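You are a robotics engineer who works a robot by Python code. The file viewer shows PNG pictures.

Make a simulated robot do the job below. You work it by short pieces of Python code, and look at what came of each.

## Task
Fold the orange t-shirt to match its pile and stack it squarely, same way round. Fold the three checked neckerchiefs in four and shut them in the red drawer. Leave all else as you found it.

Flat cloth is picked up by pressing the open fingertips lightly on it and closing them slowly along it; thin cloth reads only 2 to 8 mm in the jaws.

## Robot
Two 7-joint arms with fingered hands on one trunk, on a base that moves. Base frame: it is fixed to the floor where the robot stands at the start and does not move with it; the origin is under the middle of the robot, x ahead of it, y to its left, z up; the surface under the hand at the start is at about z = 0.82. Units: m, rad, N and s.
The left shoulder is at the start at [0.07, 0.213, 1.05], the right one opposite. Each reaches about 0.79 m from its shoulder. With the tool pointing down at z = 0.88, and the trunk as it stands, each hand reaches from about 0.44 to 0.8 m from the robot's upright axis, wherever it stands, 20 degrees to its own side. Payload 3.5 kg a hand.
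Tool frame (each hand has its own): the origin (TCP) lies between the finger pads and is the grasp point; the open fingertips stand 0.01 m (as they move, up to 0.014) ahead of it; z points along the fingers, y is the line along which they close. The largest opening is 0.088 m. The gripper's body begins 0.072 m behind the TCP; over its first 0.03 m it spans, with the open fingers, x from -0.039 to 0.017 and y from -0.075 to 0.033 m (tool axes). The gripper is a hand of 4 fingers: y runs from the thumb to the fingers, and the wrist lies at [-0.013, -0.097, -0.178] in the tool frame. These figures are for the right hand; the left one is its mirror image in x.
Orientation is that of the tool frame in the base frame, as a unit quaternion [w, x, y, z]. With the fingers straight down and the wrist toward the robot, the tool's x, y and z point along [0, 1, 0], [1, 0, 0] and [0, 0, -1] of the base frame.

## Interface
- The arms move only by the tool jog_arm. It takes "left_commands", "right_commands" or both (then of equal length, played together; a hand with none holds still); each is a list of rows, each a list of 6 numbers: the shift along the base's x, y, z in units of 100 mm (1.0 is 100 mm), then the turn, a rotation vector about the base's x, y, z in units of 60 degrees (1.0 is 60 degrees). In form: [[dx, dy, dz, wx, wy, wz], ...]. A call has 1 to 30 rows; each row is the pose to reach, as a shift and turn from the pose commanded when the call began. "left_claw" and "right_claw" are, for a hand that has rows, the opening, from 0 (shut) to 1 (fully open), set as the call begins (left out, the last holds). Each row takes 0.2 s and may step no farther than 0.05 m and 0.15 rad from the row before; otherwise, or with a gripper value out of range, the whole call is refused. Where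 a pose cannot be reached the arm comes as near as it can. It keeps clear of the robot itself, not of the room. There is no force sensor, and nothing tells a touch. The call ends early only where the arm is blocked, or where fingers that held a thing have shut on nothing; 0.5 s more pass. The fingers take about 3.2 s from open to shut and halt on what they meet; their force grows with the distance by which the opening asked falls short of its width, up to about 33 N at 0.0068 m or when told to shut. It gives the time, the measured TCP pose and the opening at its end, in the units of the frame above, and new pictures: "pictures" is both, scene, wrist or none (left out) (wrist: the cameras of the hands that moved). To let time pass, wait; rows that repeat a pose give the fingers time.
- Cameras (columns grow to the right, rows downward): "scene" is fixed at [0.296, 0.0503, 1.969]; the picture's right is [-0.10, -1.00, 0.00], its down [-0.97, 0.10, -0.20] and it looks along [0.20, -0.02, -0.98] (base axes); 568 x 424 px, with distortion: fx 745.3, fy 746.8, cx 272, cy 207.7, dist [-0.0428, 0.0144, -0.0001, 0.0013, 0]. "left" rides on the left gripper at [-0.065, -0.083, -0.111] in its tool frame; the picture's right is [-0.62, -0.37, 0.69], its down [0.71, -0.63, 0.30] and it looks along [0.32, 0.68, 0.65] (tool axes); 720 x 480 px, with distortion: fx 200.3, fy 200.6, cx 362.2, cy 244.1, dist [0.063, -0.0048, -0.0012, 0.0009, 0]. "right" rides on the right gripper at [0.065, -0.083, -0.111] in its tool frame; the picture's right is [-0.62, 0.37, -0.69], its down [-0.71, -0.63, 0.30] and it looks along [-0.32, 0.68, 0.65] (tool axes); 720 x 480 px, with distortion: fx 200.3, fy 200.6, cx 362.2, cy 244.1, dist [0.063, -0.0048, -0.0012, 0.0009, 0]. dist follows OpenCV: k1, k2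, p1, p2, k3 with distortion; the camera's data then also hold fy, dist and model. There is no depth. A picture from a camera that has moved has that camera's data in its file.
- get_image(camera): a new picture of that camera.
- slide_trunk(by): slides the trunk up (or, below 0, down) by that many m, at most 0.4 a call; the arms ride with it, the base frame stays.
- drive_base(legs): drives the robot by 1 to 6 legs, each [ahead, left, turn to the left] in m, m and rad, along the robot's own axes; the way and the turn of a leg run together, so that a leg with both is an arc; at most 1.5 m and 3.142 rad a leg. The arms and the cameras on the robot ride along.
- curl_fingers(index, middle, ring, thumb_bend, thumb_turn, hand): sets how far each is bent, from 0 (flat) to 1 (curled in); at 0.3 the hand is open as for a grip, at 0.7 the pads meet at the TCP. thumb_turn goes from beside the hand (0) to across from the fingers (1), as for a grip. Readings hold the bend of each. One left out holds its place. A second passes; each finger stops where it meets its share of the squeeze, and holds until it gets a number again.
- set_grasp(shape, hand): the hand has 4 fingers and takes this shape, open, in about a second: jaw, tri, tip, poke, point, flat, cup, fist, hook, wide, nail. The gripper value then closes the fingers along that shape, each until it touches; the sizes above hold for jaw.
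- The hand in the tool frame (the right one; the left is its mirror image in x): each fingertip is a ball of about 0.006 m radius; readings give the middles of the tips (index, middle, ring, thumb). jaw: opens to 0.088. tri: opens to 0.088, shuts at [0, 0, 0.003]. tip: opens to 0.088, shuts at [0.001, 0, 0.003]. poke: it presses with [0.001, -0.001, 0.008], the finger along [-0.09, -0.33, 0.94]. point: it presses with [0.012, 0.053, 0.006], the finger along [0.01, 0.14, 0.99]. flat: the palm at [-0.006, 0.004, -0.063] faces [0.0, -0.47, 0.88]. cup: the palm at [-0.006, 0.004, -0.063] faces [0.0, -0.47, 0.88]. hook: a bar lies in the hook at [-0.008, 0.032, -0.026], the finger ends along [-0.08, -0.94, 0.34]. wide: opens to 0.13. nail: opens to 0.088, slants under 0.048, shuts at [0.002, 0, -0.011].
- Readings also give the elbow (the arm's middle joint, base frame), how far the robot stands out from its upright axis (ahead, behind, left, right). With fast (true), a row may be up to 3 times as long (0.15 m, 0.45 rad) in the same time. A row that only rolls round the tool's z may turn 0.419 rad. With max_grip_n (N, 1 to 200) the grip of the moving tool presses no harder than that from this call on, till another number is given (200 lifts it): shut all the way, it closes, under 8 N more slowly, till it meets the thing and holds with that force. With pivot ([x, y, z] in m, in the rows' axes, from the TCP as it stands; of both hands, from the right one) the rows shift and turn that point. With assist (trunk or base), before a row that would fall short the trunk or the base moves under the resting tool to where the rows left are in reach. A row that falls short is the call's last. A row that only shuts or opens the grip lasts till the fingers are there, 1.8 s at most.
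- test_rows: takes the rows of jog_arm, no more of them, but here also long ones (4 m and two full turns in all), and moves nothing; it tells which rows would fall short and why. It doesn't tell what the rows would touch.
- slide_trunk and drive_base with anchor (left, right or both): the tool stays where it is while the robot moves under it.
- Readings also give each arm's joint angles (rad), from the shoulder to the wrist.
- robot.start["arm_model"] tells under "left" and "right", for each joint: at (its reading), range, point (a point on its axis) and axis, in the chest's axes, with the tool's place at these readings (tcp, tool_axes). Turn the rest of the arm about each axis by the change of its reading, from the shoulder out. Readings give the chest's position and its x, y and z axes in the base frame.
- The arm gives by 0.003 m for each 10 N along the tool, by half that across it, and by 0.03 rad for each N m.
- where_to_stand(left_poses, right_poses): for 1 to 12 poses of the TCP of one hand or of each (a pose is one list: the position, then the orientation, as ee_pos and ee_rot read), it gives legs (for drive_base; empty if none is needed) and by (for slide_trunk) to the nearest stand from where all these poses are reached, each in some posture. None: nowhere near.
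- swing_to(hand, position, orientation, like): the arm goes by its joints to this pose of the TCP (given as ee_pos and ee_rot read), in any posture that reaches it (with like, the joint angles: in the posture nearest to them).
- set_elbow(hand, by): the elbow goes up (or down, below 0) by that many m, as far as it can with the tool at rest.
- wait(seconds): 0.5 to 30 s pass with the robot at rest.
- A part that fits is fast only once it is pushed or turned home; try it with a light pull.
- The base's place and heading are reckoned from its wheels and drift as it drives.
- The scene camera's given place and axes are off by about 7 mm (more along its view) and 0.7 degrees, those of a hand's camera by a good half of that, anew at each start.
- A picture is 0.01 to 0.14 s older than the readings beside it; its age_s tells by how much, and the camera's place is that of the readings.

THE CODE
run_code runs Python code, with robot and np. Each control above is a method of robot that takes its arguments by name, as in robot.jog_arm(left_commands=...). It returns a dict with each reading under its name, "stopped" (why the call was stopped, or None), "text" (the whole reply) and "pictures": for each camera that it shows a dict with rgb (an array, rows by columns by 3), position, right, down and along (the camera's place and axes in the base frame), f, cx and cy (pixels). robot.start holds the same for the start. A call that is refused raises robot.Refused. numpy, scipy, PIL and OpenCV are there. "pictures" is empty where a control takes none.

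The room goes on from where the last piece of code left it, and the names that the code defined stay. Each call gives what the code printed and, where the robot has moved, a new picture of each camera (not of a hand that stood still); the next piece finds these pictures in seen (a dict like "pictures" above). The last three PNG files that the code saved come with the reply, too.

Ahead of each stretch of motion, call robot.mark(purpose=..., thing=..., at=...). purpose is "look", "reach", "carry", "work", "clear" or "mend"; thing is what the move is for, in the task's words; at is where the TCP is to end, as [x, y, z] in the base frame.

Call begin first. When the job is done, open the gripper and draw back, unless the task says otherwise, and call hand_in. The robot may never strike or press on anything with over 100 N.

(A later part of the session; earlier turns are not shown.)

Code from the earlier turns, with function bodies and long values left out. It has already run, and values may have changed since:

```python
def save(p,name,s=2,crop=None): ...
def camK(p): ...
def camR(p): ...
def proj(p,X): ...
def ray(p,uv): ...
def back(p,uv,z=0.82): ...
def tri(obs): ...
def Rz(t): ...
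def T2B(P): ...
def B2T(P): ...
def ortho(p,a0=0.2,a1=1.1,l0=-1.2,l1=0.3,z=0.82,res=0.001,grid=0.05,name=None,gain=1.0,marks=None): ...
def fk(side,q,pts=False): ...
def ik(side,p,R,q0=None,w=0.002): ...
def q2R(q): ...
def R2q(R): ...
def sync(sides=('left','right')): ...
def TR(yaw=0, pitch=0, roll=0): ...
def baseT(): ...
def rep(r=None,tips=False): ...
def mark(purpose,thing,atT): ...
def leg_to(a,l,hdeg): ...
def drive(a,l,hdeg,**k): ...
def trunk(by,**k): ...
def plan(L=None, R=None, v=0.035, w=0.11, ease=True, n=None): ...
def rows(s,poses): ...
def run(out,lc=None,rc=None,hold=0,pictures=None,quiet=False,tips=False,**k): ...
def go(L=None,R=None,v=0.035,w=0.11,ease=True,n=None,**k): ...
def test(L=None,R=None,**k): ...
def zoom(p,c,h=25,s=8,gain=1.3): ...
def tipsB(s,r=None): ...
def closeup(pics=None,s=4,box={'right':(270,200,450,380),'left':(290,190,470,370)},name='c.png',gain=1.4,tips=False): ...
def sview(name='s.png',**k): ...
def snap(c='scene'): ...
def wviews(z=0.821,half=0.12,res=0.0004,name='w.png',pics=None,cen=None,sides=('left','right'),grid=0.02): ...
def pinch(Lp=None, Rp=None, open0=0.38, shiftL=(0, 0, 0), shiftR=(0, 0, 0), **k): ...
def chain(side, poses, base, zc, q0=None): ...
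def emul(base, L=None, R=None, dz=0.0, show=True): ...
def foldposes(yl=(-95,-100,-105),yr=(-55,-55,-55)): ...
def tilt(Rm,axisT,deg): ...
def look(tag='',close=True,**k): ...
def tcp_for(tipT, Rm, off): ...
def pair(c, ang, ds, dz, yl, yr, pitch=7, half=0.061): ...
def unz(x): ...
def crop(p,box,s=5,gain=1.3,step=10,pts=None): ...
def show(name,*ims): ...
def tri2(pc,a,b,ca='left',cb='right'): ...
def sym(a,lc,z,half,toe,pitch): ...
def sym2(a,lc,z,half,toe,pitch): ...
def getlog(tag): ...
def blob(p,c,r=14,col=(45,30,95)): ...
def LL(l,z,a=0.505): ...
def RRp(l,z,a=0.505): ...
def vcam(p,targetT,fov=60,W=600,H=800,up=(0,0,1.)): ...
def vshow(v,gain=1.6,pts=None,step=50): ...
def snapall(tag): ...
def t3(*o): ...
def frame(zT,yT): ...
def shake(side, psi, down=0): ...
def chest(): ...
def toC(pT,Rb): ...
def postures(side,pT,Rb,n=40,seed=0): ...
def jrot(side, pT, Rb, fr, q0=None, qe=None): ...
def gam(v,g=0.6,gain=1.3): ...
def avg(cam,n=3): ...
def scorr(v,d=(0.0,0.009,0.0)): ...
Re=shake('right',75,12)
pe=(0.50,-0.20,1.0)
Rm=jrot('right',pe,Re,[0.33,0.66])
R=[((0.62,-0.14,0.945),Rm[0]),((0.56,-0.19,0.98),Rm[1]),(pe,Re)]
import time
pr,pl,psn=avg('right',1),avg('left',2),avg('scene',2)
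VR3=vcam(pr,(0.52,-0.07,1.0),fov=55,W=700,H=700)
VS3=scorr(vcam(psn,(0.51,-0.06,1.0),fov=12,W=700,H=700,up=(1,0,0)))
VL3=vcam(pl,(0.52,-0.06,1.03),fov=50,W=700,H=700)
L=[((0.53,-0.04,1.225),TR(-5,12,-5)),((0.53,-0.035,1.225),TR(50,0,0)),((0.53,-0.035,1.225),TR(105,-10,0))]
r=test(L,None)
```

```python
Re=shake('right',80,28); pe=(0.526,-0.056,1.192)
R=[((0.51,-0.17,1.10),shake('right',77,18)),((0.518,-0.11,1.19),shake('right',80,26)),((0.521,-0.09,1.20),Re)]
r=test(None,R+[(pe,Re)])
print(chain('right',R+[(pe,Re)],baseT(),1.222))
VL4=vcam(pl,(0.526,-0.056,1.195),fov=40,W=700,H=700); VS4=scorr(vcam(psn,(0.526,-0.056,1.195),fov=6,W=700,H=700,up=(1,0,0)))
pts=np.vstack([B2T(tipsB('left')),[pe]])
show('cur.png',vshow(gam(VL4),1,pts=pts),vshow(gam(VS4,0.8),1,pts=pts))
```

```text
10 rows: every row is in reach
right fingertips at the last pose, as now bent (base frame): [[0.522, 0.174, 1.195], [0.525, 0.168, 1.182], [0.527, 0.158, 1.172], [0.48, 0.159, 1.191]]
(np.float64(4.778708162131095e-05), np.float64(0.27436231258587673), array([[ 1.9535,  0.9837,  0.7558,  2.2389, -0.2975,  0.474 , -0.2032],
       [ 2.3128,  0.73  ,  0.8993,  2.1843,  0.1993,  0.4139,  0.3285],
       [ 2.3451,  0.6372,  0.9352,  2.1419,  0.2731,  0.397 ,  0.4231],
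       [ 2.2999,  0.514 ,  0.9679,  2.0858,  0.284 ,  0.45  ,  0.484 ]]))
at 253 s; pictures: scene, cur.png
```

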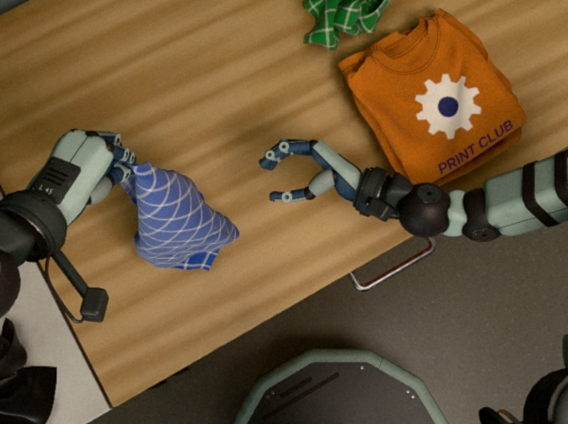

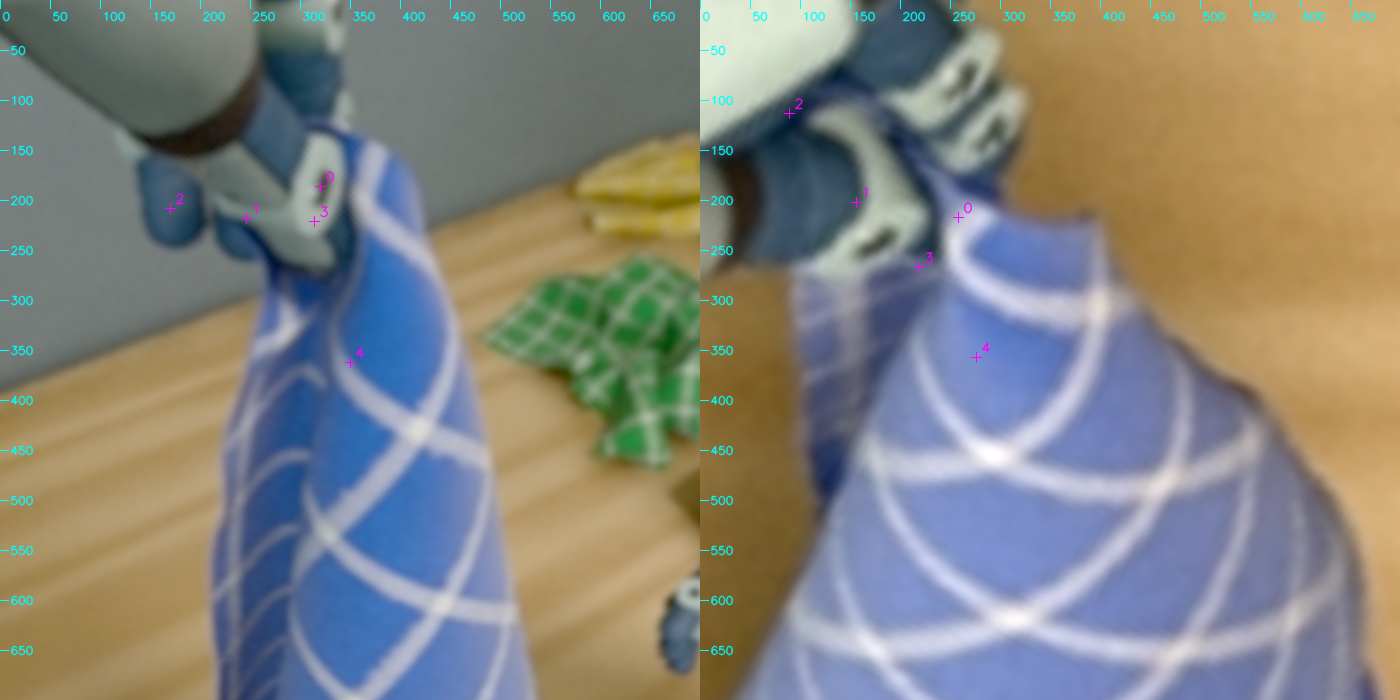

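```python
print(B2T(back(VS3,[(483,290),(548,500),(500,385),(420,130),(470,200)],0.995)))
print('Q',end=' '); t3((VS3,(350,597)),(VL3,(420,551)))
print('lobe',end=' '); t3((VS3,(550,505)),(VL3,(502,443)),(VR3,(395,560)))
for z in (0.98,0.99,1.0,1.01): print(z,B2T(back(VR3,[(483,430),(460,438),(420,490)],z)).round(3).tolist())
c=np.array([[0.52,-0.09,1.0],[0.53,-0.085,1.0],[0.51,-0.09,1.0],[0.52,-0.09,1.02]])
show('cur.png',vshow(gam(VR3),1,pts=c),vshow(gam(VS3,0.8),1,pts=c))
```

```text
[[ 0.5295 -0.109   0.995 ]
 [ 0.4653 -0.1277  0.995 ]
 [ 0.5003 -0.1138  0.995 ]
 [ 0.5797 -0.0902  0.995 ]
 [ 0.5576 -0.1053  0.995 ]]
Q [ 0.4584 -0.0665  0.8412] [0.001 0.001] dist to hands [0.392 0.21 ]
lobe [ 0.4777 -0.1259  0.95  ] [0.0073 0.0182 0.0208] dist to hands [0.291 0.09 ]
0.98 [[0.545, -0.117, 0.98], [0.535, -0.117, 0.98], [0.503, -0.135, 0.98]]
0.99 [[0.531, -0.131, 0.99], [0.522, -0.131, 0.99], [0.493, -0.147, 0.99]]
1.0 [[0.517, -0.145, 1.0], [0.509, -0.145, 1.0], [0.483, -0.16, 1.0]]
1.01 [[0.503, -0.159, 1.01], [0.496, -0.159, 1.01], [0.473, -0.172, 1.01]]
at 253 s; pictures: cur.png
```

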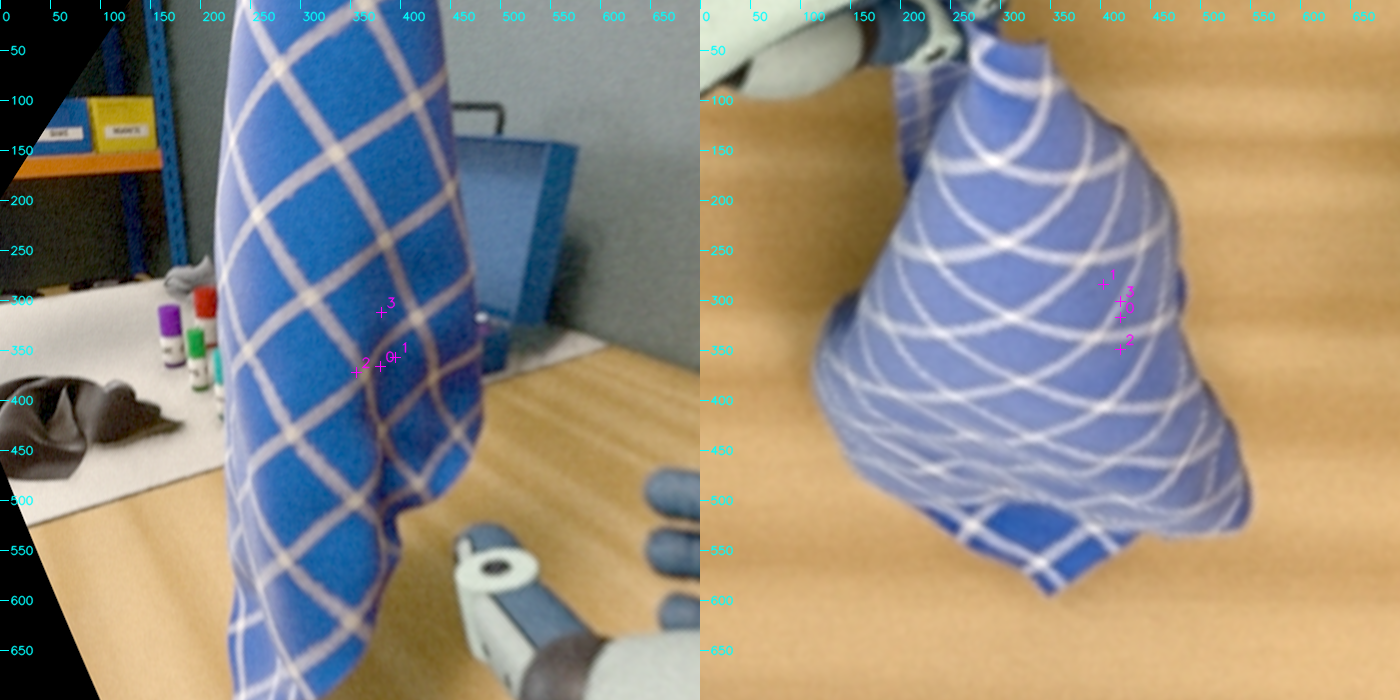

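```python
L=[((0.53,-0.05,1.245),TR(-118,22,-10))]
R=[((0.535,-0.185,0.995),shake('right',95,12))]
r=test(L,R)
if 'every row' in r['text']:
    mark('reach','blue neckerchief corner',(0.535,-0.185,0.995))
    go(L,R,w=0.08,hold=3,tips=False); time.sleep(2.5)
    pr,pl,psn=avg('right',1),avg('left',1),avg('scene',1)
    VR3=vcam(pr,(0.53,-0.07,1.0),fov=55,W=700,H=700); VS3=scorr(vcam(psn,(0.52,-0.06,1.0),fov=12,W=700,H=700,up=(1,0,0)))
    show('cur.png',vshow(gam(VR3),1),vshow(gam(VS3,0.8),1,pts=B2T(tipsB('right'))))
```

```text
13 rows: every row is in reach
left fingertips at the last pose, as now bent (base frame): [[0.502, 0.163, 1.244], [0.513, 0.17, 1.241], [0.527, 0.167, 1.24], [0.501, 0.17, 1.243]]
right fingertips at the last pose, as now bent (base frame): [[0.58, 0.063, 0.999], [0.582, 0.061, 0.985], [0.585, 0.055, 0.973], [0.542, 0.039, 0.995]]
t=257.6 stopped=None base [ 0.0124 -0.101  -0.1542] chest z 1.2217
  left [ 0.5298 -0.0485  1.2458] err [-0.0002  0.0015  0.0008] rerr [0.003 0.007 0.001] w 0.0 q [2.061, 0.134, 0.97, 0.618, 0.52, -1.915, -1.96]
  right [ 0.5344 -0.1837  0.9947] err [-0.0006  0.0013 -0.0003] rerr [-0.001  0.006  0.   ] w 0.0325 q [1.576, 0.866, 0.73, 1.742, -0.639, -0.157, -0.281]
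at 258 s; pictures: scene, right, left, cur.png
```

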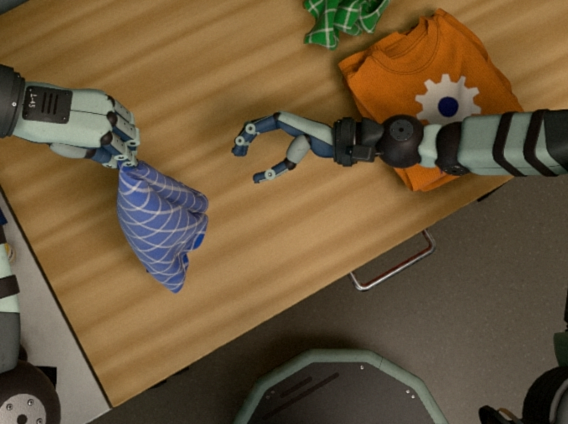

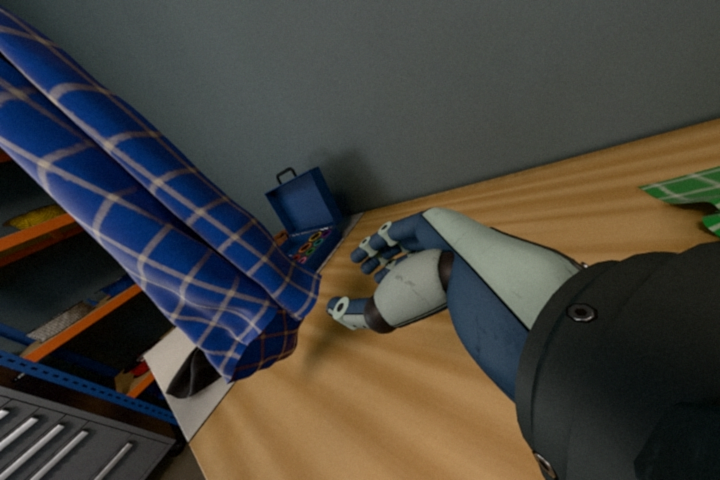

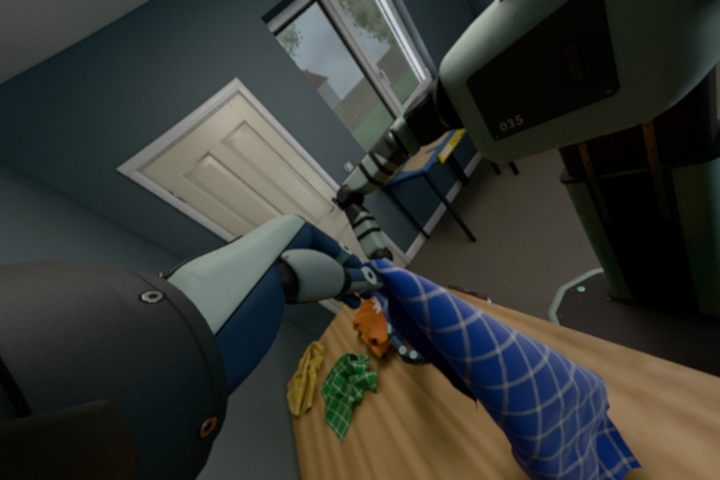

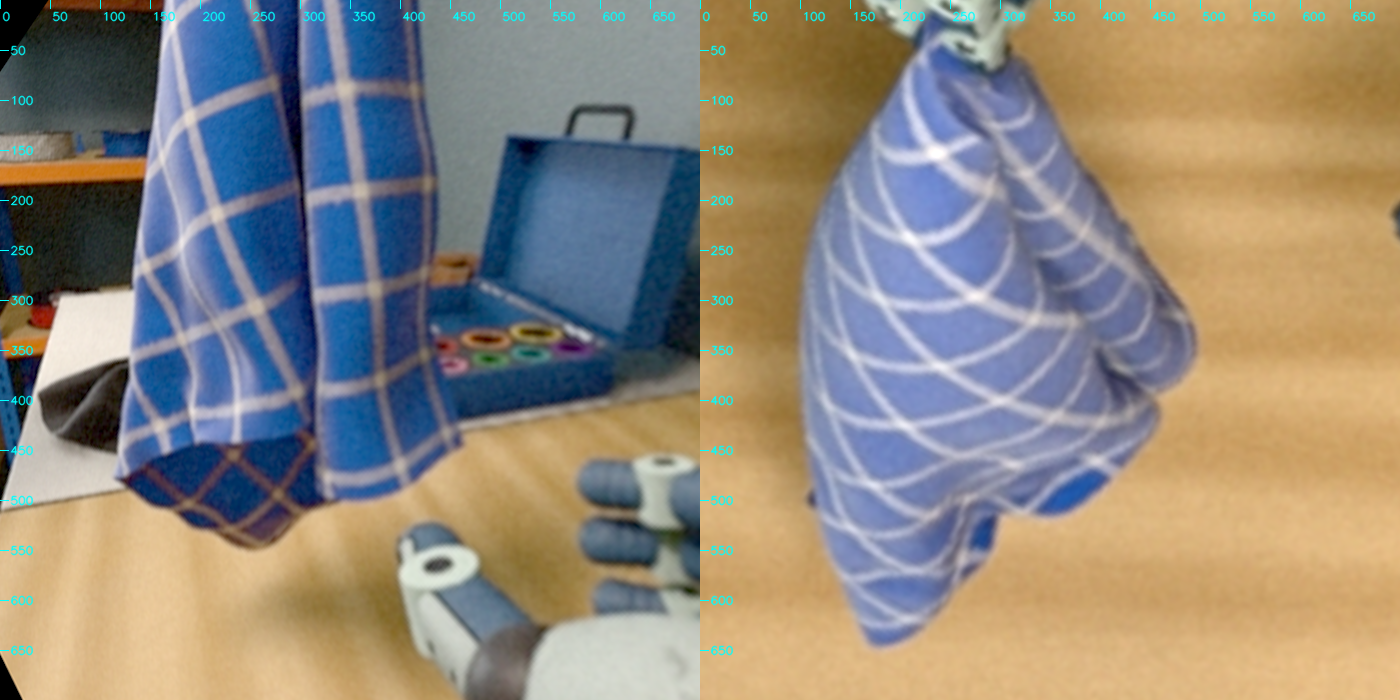

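```python
pr,pl,psn=avg('right',2),avg('left',2),avg('scene',2)
VR4=vcam(pr,(0.53,-0.10,0.99),fov=32,W=700,H=700); VL4=vcam(pl,(0.53,-0.08,1.0),fov=22,W=700,H=700); VS4=scorr(vcam(psn,(0.52,-0.09,0.99),fov=6,W=700,H=700,up=(1,0,0)))
show('cur.png',vshow(gam(VR4),1),vshow(gam(VL4,0.5,1.7),1)); show('cur2.png',vshow(gam(VS4,0.8),1)); print(B2T(pl['position']),B2T(pr['position']))
```

```text
[0.5482 0.0806 1.3262] [ 0.4591 -0.2862  1.0832]
at 258 s; pictures: cur.png, cur2.png
```

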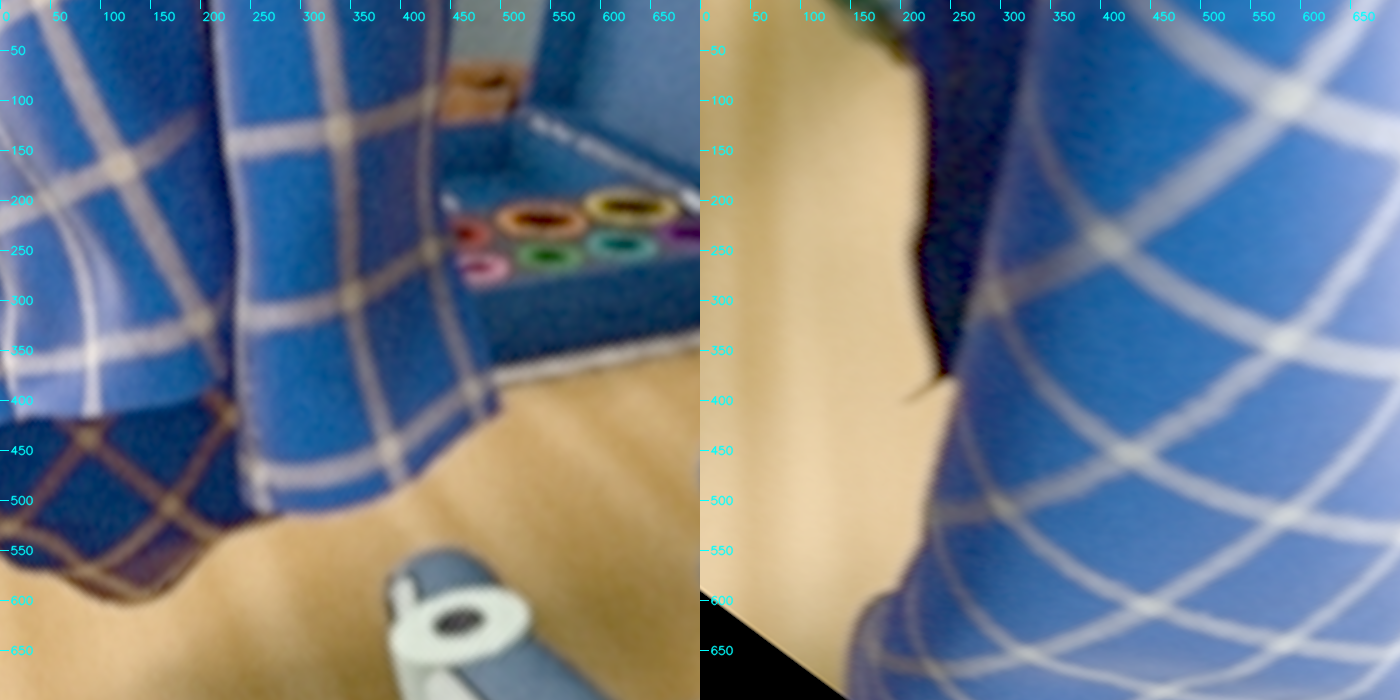

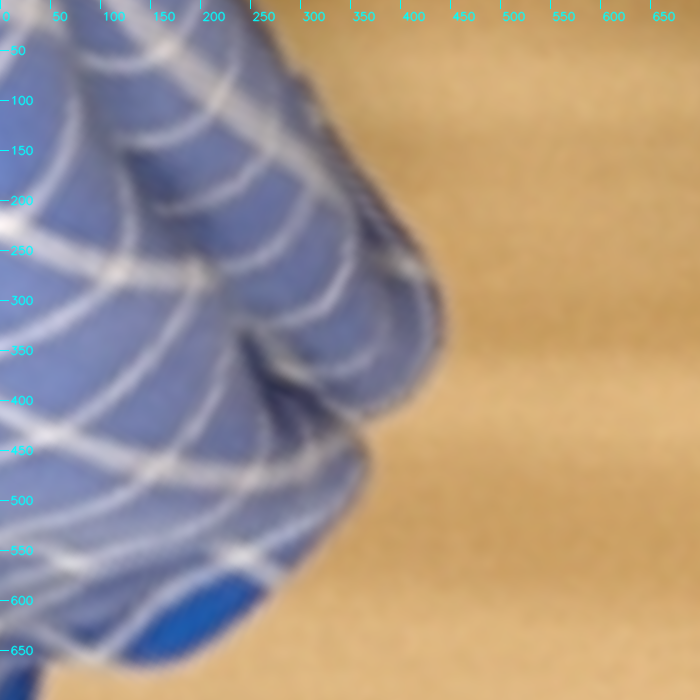

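```python
A=t3((VR4,(503,408)),(VL4,(203,402)))
A2=t3((VR4,(503,408)),(VS4,(297,75)))
c1=t3((VR4,(390,452)),(VS4,(412,267)))
c2=t3((VR4,(252,475)),(VS4,(335,410)))
c3=t3((VR4,(340,130)),(VS4,(335,215)))
pts=np.array([A,A2,c1,c2,c3])
show('cur.png',vshow(gam(VR4),1,pts=pts),vshow(gam(VS4,0.8),1,pts=pts)); show('cur2.png',vshow(gam(VL4,0.5,1.7),1,pts=pts))
```

```text
[ 0.5645 -0.0892  0.9658] [0.003 0.003] dist to hands [0.285 0.103]
[ 0.5682 -0.0907  0.9668] [0.0011 0.0011] dist to hands [0.285 0.103]
[ 0.5359 -0.1085  0.9726] [0.0013 0.0013] dist to hands [0.28  0.078]
[ 0.5139 -0.0968  0.9663] [0.0021 0.0021] dist to hands [0.284 0.094]
[ 0.5303 -0.096   1.0295] [0.0006 0.0006] dist to hands [0.221 0.094]
at 258 s; pictures: cur.png, cur2.png
```

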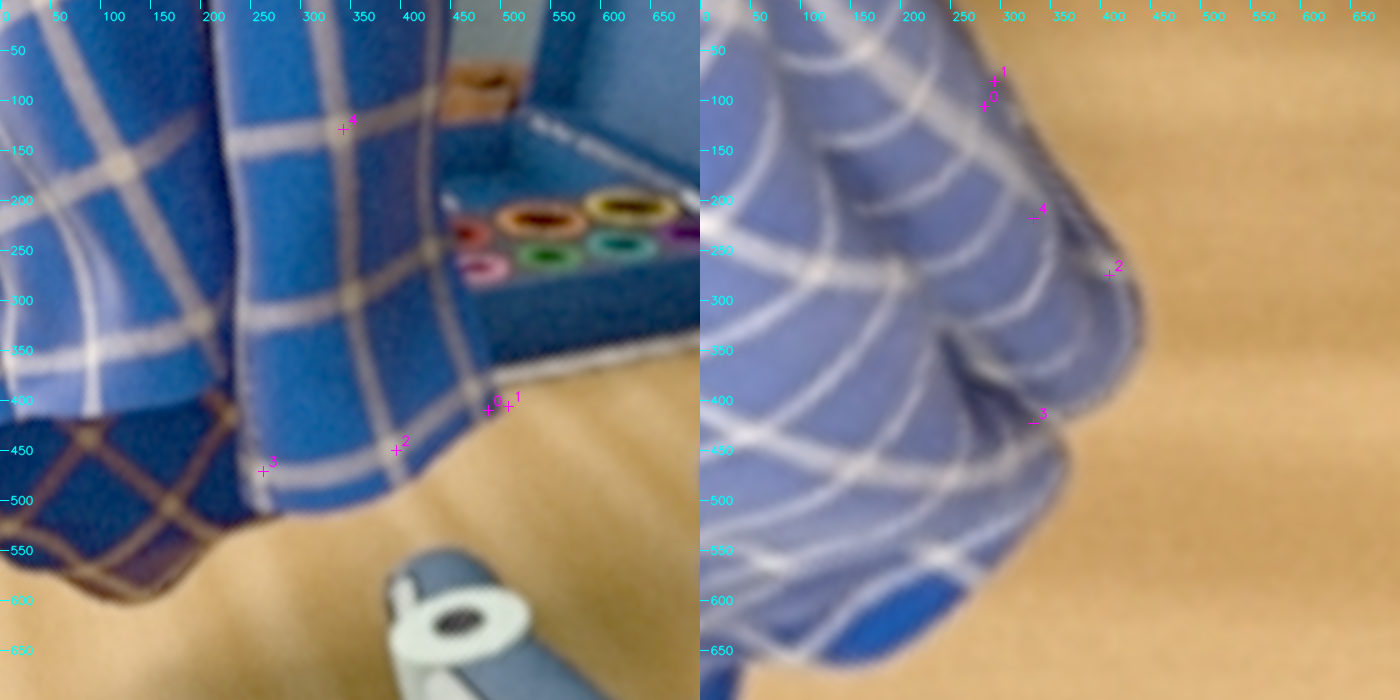

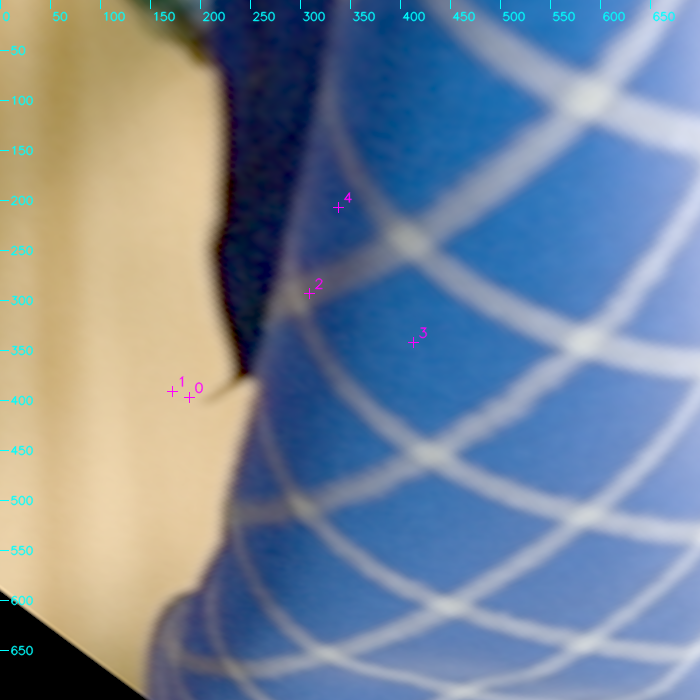

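```python
for yaw,pit,rol in [(-170,-10,0),(-185,-15,0),(-200,-15,0),(-185,-25,0),(-200,-25,10),(-200,-25,-15)]:
    L=[((0.51,-0.06,1.25),TR(-135,5,-8)),((0.49,-0.08,1.25),TR(yaw,pit,rol))]
    e,m,Q=chain('left',L,baseT(),1.222); print(yaw,pit,rol,round(e,4),round(m,2),Q[-1].round(2))
    t=robot.test_rows(left_commands=rows('left',plan(L,None)['left']))['text'].split('\n')[0]; print('   ',t[:200])
for psi in (115,125,135):
    R=[((0.53,-0.13,0.985),shake('right',psi,12))]
    e,m,Q=chain('right',R,baseT(),1.222); print(psi,round(e,4),round(m,2),Q[-1].round(2))
```

```text
-170 -10 0 0.0024 0.02 [ 2.29 -0.05  0.71  0.82 -0.41 -1.97 -1.93]
    every row is in reach
-185 -15 0 0.0024 0.02 [ 2.32 -0.07  0.67  0.85 -0.62 -1.99 -1.99]
    every row is in reach
-200 -15 0 0.0024 0.02 [ 2.38 -0.13  0.57  0.88 -0.56 -1.99 -2.36]
    every row is in reach
-185 -25 0 0.0024 0.02 [ 2.53 -0.12  0.43  1.08 -0.71 -1.68 -2.08]
    every row is in reach
-200 -25 10 0.0024 0.02 [ 2.35  0.01  0.62  0.96 -1.11 -1.86 -1.95]
    every row is in reach
-200 -25 -15 0.0024 0.02 [ 2.42 -0.21  0.49  0.91 -1.05 -1.96 -1.77]
    every row is in reach
115 0.0 0.82 [ 1.46  0.61  0.84  1.35 -0.64 -0.55 -0.15]
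125 0.0001 0.85 [ 1.38  0.54  0.95  1.13 -0.62 -0.84 -0.11]
135 0.0001 0.84 [ 1.3   0.44  1.14  0.89 -0.47 -1.16 -0.19]
at 258 s; pictures: scene
```

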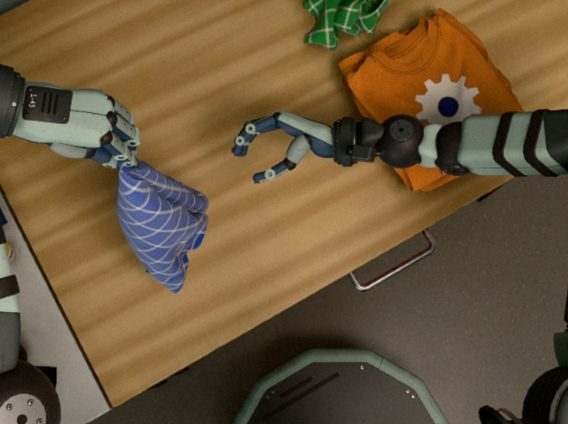

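```python
L=[((0.52,-0.055,1.25),TR(-145,8,-6)),((0.51,-0.06,1.255),TR(-198,-15,0))]
R=[((0.52,-0.18,0.995),shake('right',103,12)),((0.503,-0.162,0.992),shake('right',112,12))]
r=test(L,R)
if 'every row' in r['text']:
    mark('reach','blue neckerchief corner',(0.503,-0.162,0.992))
    go(L,R,w=0.08,rc=0.33,hold=3,tips=False); time.sleep(2.5)
    pr,pl,psn=avg('right',1),avg('left',1),avg('scene',1)
    VR3=vcam(pr,(0.49,-0.09,0.99),fov=50,W=700,H=700); VS3=scorr(vcam(psn,(0.49,-0.09,0.99),fov=10,W=700,H=700,up=(1,0,0)))
    show('cur.png',vshow(gam(VR3),1),vshow(gam(VS3,0.8),1,pts=B2T(tipsB('right'))))
```

```text
17 rows: left hand would fall short: row 4, 5, 6, 7, 8, 9, 10, 11, 12, 13, 14, 15, 16, 17 (row 4: the arm would meet the robot's body; short by 0.004 m and 0.14 rad; another posture of the arm reaches the last pose; with assist the robot looks for a place from which the rows are in reach)
left fingertips at the last pose, as now bent (base frame): [[0.484, 0.153, 1.25], [0.494, 0.144, 1.254], [0.494, 0.13, 1.255], [0.492, 0.156, 1.253]]
right fingertips at the last pose, as now bent (base frame): [[0.536, 0.076, 0.996], [0.539, 0.074, 0.982], [0.544, 0.07, 0.97], [0.507, 0.041, 0.992]]
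at 258 s; pictures: scene
```

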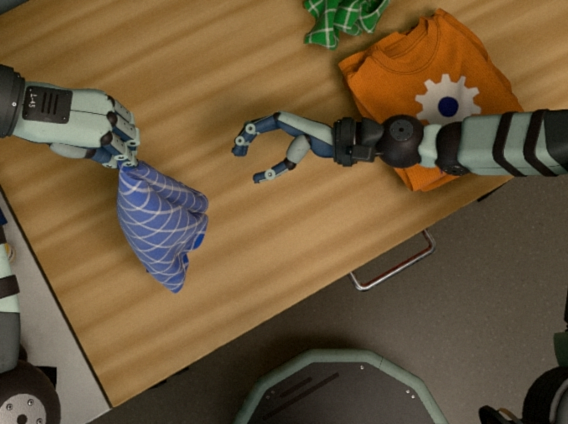

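```python
def ok(L=None,R=None,**k):
    out=plan(L,R,**k); N=len(next(iter(out.values())))
    idx=np.unique(np.round(np.linspace(0,N-1,min(N,30))).astype(int))
    t=robot.test_rows(**{s+'_commands':rows(s,[out[s][i] for i in idx]) for s in out})['text']
    t='\n'.join(l for l in t.split('\n') if 'fingertips at the last' not in l); good='every row' in t and 'fall short' not in t
    if not good: print(t[:330])
    return good
done=False
for mid,end,pe in [(TR(-130,3,-8),TR(-198,-18,0),(0.505,-0.06,1.255)),(TR(-135,5,-8),TR(-198,-15,0),(0.49,-0.08,1.25))]:
    L=[((0.51,-0.06,1.25),mid),(pe,end)]
    pr_=np.array(pe)+[-0.007,-0.102,-0.263]
    R=[((0.52,-0.19,0.995),shake('right',101,12)),(pr_,shake('right',112,12))]
    if ok(L,R,w=0.08):
        mark('reach','blue neckerchief corner',pr_)
        go(L,R,w=0.08,rc=0.33,hold=3,tips=False); time.sleep(2.5); done=True; break
if done:
    pr,pl,psn=avg('right',1),avg('left',1),avg('scene',1); c=np.array(pe)+[-0.02,-0.03,-0.265]
    VR3=vcam(pr,c,fov=50,W=700,H=700); VS3=scorr(vcam(psn,c,fov=10,W=700,H=700,up=(1,0,0)))
    show('cur.png',vshow(gam(VR3),1),vshow(gam(VS3,0.8),1,pts=B2T(tipsB('right'))))
```

```text
t=264.6 stopped=None base [ 0.0124 -0.101  -0.1542] chest z 1.2222
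  left [ 0.5054 -0.0587  1.255 ] err [0.0004 0.0013 0.    ] rerr [0.002 0.003 0.   ] w 0.0 q [2.473, -0.106, 0.475, 0.981, -0.531, -1.89, -2.445]
  right [ 0.4978 -0.1608  0.9921] err [-0.0002  0.0012  0.0001] rerr [ 0.002 -0.    -0.006] w 0.03 q [1.576, 0.785, 0.709, 1.644, -0.649, -0.442, -0.269]
at 268 s; pictures: scene, right, left, cur.png
```

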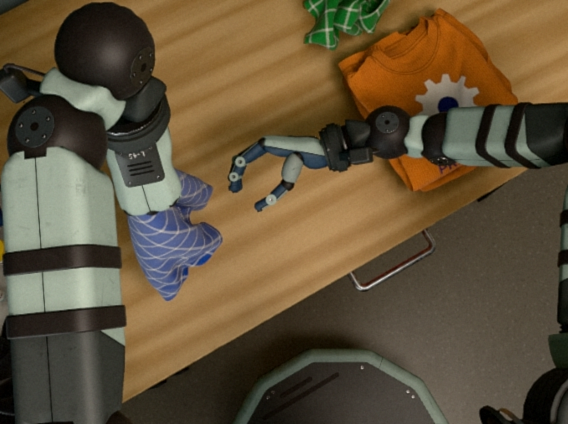

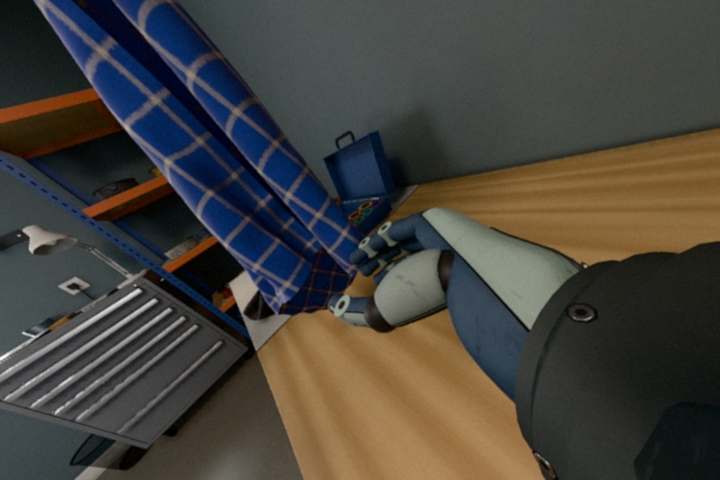

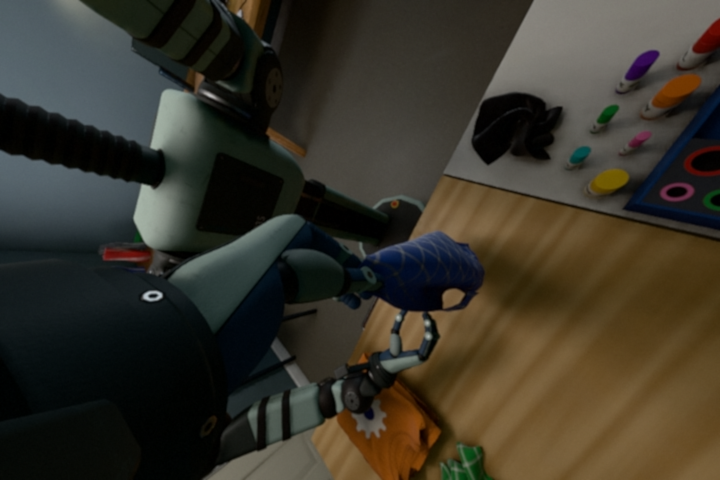

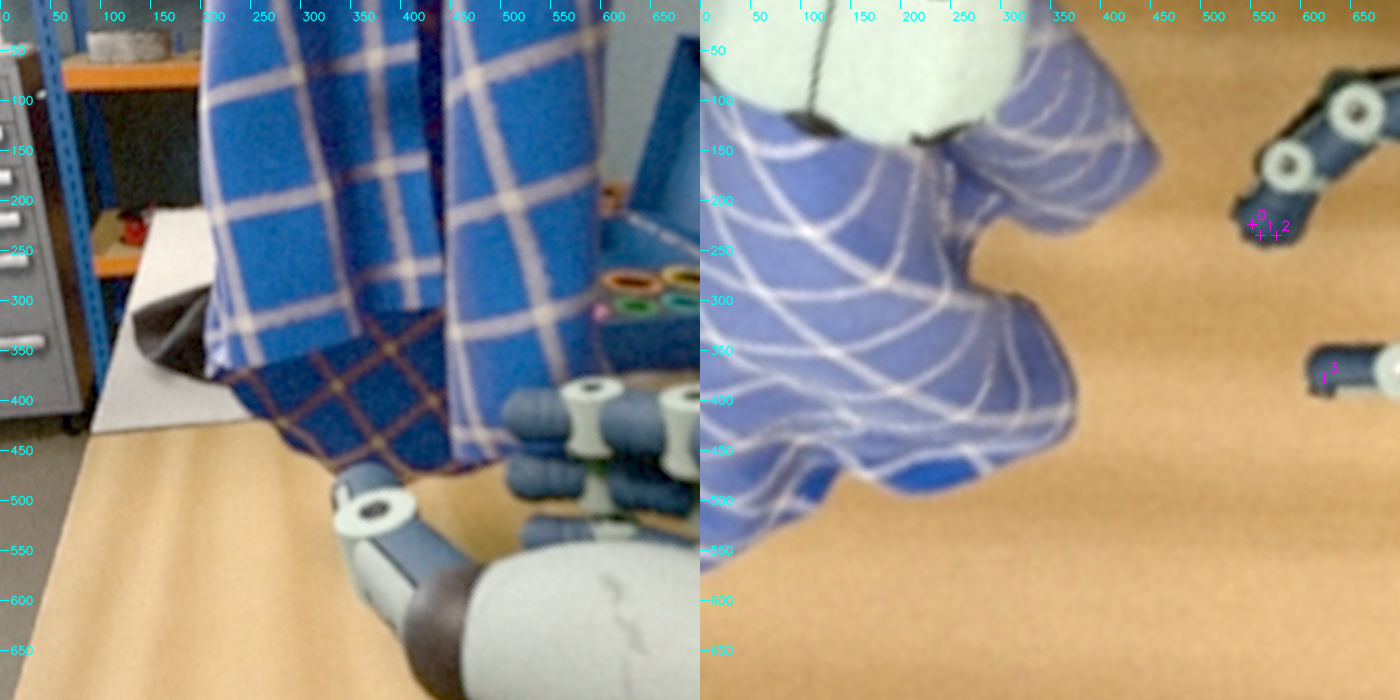

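```python
pr,pl,psn=avg('right',2),avg('left',3),avg('scene',2)
VL4=vcam(pl,(0.51,-0.09,0.99),fov=28,W=700,H=700); VR4=vcam(pr,(0.51,-0.09,1.0),fov=36,W=700,H=700); VS4=scorr(vcam(psn,(0.51,-0.09,0.99),fov=7,W=700,H=700,up=(1,0,0)))
show('cur.png',vshow(gam(VR4),1),vshow(gam(VL4,0.5,1.7),1)); show('cur2.png',vshow(gam(VS4,0.8),1)); print(B2T(pl['position']),B2T(pr['position']))
```

```text
[ 0.5688 -0.0104  1.386 ] [ 0.4544 -0.2807  1.0798]
at 268 s; pictures: cur.png, cur2.png
```

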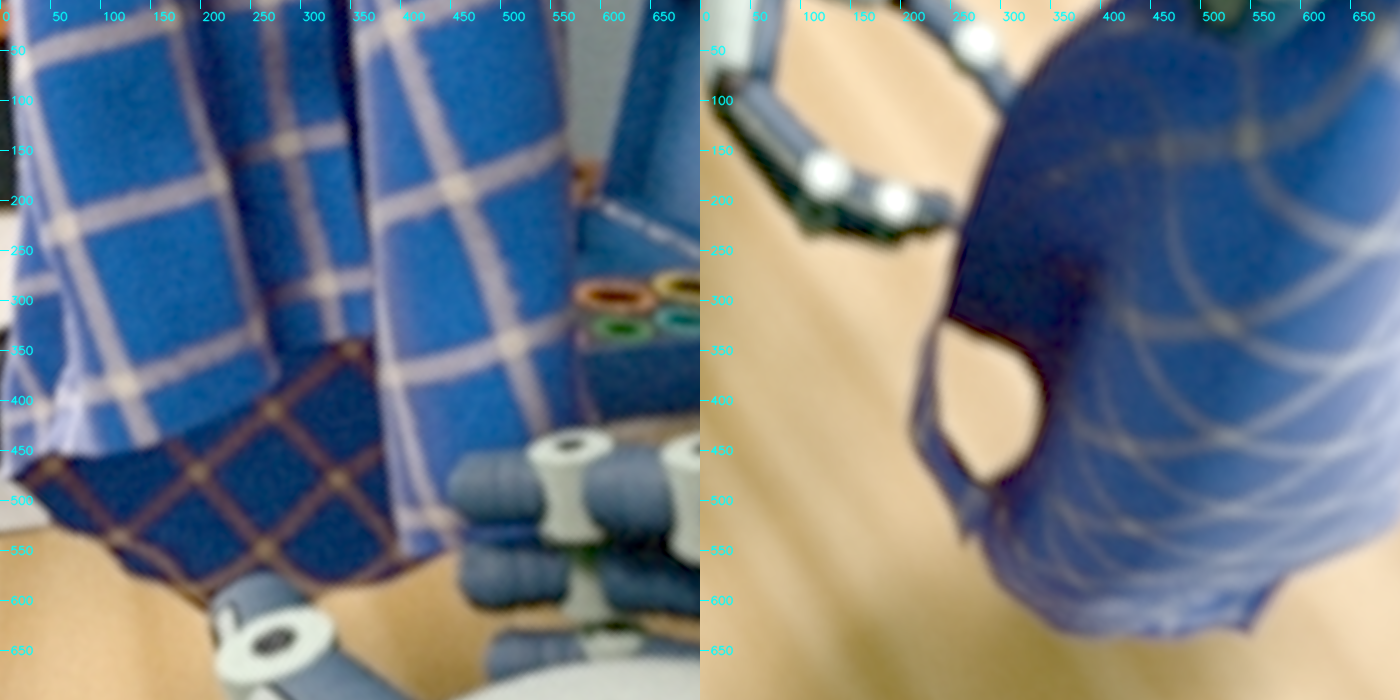

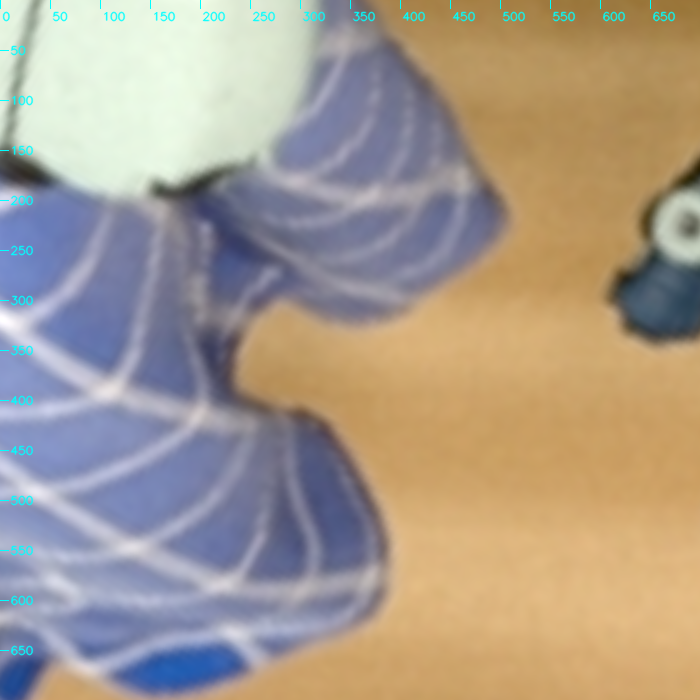

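```python
print(B2T(back(VS4,[(507,215),(360,322),(380,40),(310,410),(385,560)],0.975)).round(3))
t3((VR4,(512,343)),(VS4,(425,190)))
tip=B2T(back(VS4,[(507,215)],0.97))[0]
pe=np.array([tip[0]+0.002,tip[1]+0.019,0.984])
R=[(pe+[0.002,-0.04,0.003],shake('right',104,12)),(pe,shake('right',100,12))]
print(pe)
if ok(None,R):
    mark('reach','blue neckerchief rim',pe)
    go(None,R,v=0.016,rc=0.5,quiet=True)
    go(None,[(None,None)],n=1,rc=0.0,hold=3,max_grip_n=12,tips=True)
    pr,pl,psn=avg('right',1),avg('left',1),avg('scene',1)
    VL4=vcam(pl,(0.51,-0.09,0.99),fov=28,W=700,H=700); VR4=vcam(pr,(0.52,-0.10,1.0),fov=50,W=700,H=700)
    show('cur.png',vshow(gam(VR4),1),vshow(gam(VL4,0.5,1.7),1))
```

```text
[[ 0.538 -0.127  0.975]
 [ 0.518 -0.101  0.975]
 [ 0.571 -0.105  0.975]
 [ 0.502 -0.092  0.975]
 [ 0.475 -0.105  0.975]]
[ 0.5347 -0.1117  1.007 ] [0. 0.] dist to hands [0.255 0.063]
[ 0.5415 -0.1086  0.984 ]
t=273.7 stopped=None base [ 0.0124 -0.101  -0.1542] chest z 1.2222
  left [ 0.5055 -0.0584  1.2552] err [0.0005 0.0016 0.0002] rerr [0.004 0.005 0.002] w 0.0 q [2.475, -0.106, 0.475, 0.981, -0.531, -1.89, -2.445]
     bend [0.64, 0.73, 0.72, 0.32, 1.0] tipsT [[0.5009, -0.0559, 1.2493], [0.505, -0.0676, 1.2534], [0.4998, -0.0806, 1.2541], [0.5071, -0.0558, 1.2519]]
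  right [ 0.5409 -0.1072  0.9839] err [-0.0006  0.0013 -0.0001] rerr [-0.001 -0.002  0.003] w 0.0 q [1.506, 0.648, 0.796, 1.621, -0.634, -0.117, -0.243]
     bend [0.69, 0.72, 0.72, 0.7, 1.0] tipsT [[0.544, -0.1027, 0.9847], [0.5395, -0.1059, 0.9743], [0.5405, -0.1117, 0.9611], [0.5378, -0.1056, 0.9827]]
at 274 s; pictures: scene, right, cur.png
```

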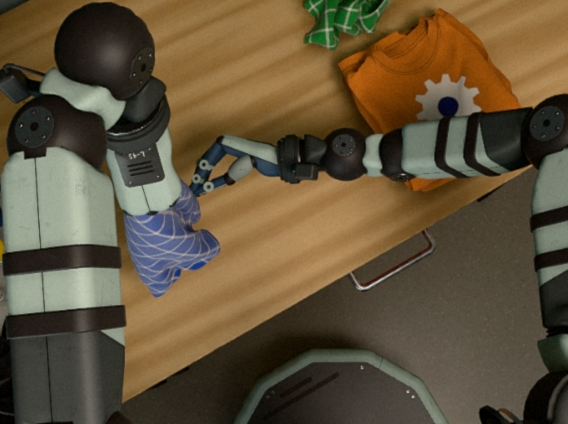

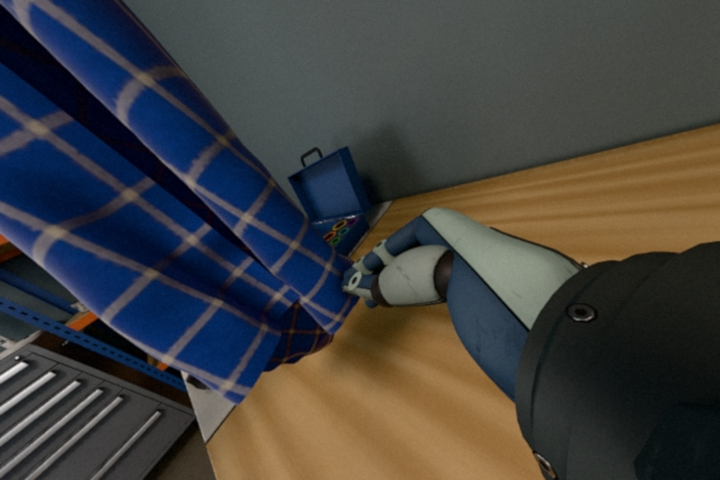

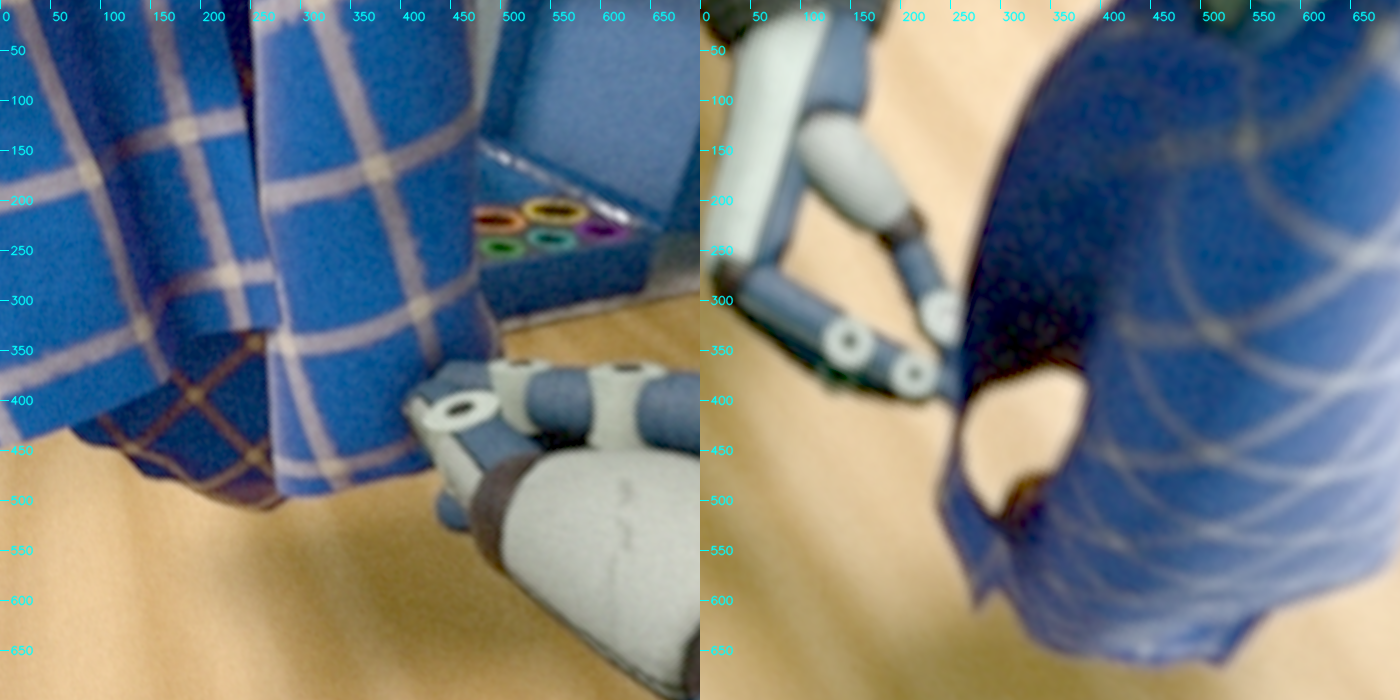

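```python
def hem(psi,up=35):
    # palm up: fingers under the hem, thumb outside
    p=np.radians(psi);u=np.radians(up); h=np.array([np.cos(p),np.sin(p),0])
    return frame(h*np.cos(u)+[0,0,np.sin(u)],h*np.sin(u)-np.array([0,0,np.cos(u)]))
for psi in (90,105,120):
    o=postures('right',(0.53,-0.11,1.04),hem(psi),n=30); print(psi,len(o))
    for e,q in o[::max(1,len(o)//4)]: print('   ',np.round(e,2),np.round(q,2))
for z in (1.29,1.32):
    o=postures('left',(0.50,-0.05,z),TR(-120,22,-10),n=30); print(z,len(o))
    for e,q in o[::max(1,len(o)//3)]: print('   ',np.round(e,2),np.round(q,2))
```

```text
90 15
    [ 0.29 -0.43  1.04] [ 0.73  0.48  2.55  1.31  1.13 -0.58  0.45]
    [ 0.29 -0.48  1.08] [ 0.92  0.68  2.    1.44  0.52 -0.77  0.82]
    [ 0.31 -0.49  1.13] [ 1.17  0.73  1.51  1.48 -0.02 -0.81  1.14]
    [ 0.32 -0.48  1.15] [ 1.28  0.71  1.27  1.47 -0.28 -0.8   1.29]
    [ 0.34 -0.47  1.17] [ 1.44  0.62  0.92  1.42 -0.69 -0.74  1.53]
105 15
    [ 0.34 -0.44  1.12] [ 1.18  0.53  1.71  1.09  0.66 -1.18  0.67]
    [ 0.36 -0.37  1.13] [ 1.21  0.3   1.91  0.64  1.45 -1.15 -0.03]
    [ 0.34 -0.45  1.14] [ 1.25  0.57  1.44  1.17  0.07 -1.2   1.1 ]
    [ 0.35 -0.42  1.14] [ 1.32  0.47  1.03  1.02 -0.87 -1.16  1.79]
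    [ 0.34 -0.44  1.14] [ 1.29  0.55  1.27  1.16 -0.29 -1.2   1.36]
120 15
    [ 0.36 -0.37  1.12] [ 1.23  0.3   1.34  0.68 -0.41 -1.66  1.52]
    [ 0.36 -0.38  1.12] [ 1.25  0.32  1.33  0.71 -0.31 -1.65  1.42]
    [ 0.36 -0.38  1.13] [ 1.29  0.33  1.32  0.75 -0.06 -1.63  1.2 ]
    [ 0.37 -0.37  1.14] [ 1.32  0.3   1.32  0.72  0.27 -1.64  0.91]
    [ 0.37 -0.37  1.15] [ 1.34  0.28  1.31  0.69  0.39 -1.66  0.79]
1.29 10
    [0.36 0.17 1.32] [ 1.93  0.28  1.35  0.74 -0.54 -1.91 -0.78]
    [0.36 0.17 1.34] [ 2.    0.3   1.26  0.8  -0.31 -1.85 -1.03]
    [0.35 0.17 1.35] [ 2.07  0.3   1.19  0.83 -0.02 -1.83 -1.32]
    [0.34 0.14 1.38] [ 2.17  0.16  1.    0.71  0.6  -1.94 -1.98]
1.32 9
    [0.36 0.15 1.33] [ 1.97  0.22  1.41  0.62 -0.44 -1.98 -0.81]
    [0.35 0.16 1.36] [ 2.07  0.25  1.25  0.7  -0.05 -1.91 -1.23]
    [0.34 0.15 1.37] [ 2.13  0.22  1.16  0.68  0.21 -1.92 -1.5 ]
at 274 s; pictures: none, as the robot has not moved
```

```python
L=[((0.508,-0.055,1.265),TR(-160,-8,-4)),((0.51,-0.05,1.275),TR(-130,5,-8)),((0.51,-0.05,1.28),TR(-118,22,-10))]
pe=(0.555,-0.165,0.975); Re=hem(110,30)
Rm=jrot('right',pe,Re,[0.3,0.65])
R=[((0.548,-0.15,0.984),Rm[0]),((0.553,-0.168,0.98),Rm[1]),(pe,Re)]
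if ok(L,R,w=0.09):
    mark('mend','blue neckerchief (missed rim)',pe)
    go(L,R,w=0.09,rc=0.38,hold=3,tips=True); time.sleep(2.5)
    pr,pl,psn=avg('right',1),avg('left',1),avg('scene',1); c=(0.53,-0.09,1.01)
    VR3=vcam(pr,c,fov=55,W=700,H=700); VS3=scorr(vcam(psn,c,fov=10,W=700,H=700,up=(1,0,0)))
    show('cur.png',vshow(gam(VR3),1),vshow(gam(VS3,0.8),1,pts=B2T(tipsB('right')))); print(B2T(pr['position']))
```

```text
right qe [ 1.22  0.32  1.27  0.52  0.19 -1.64  0.87]
left hand would fall short: row 17 (row 17: the arm would meet the robot's body; short by 0.002 m and 0.122 rad; the last pose is in reach with the trunk moved by 0.05 m; with assist the robot looks for a place from which the rows are in reach)
at 274 s; pictures: scene
```

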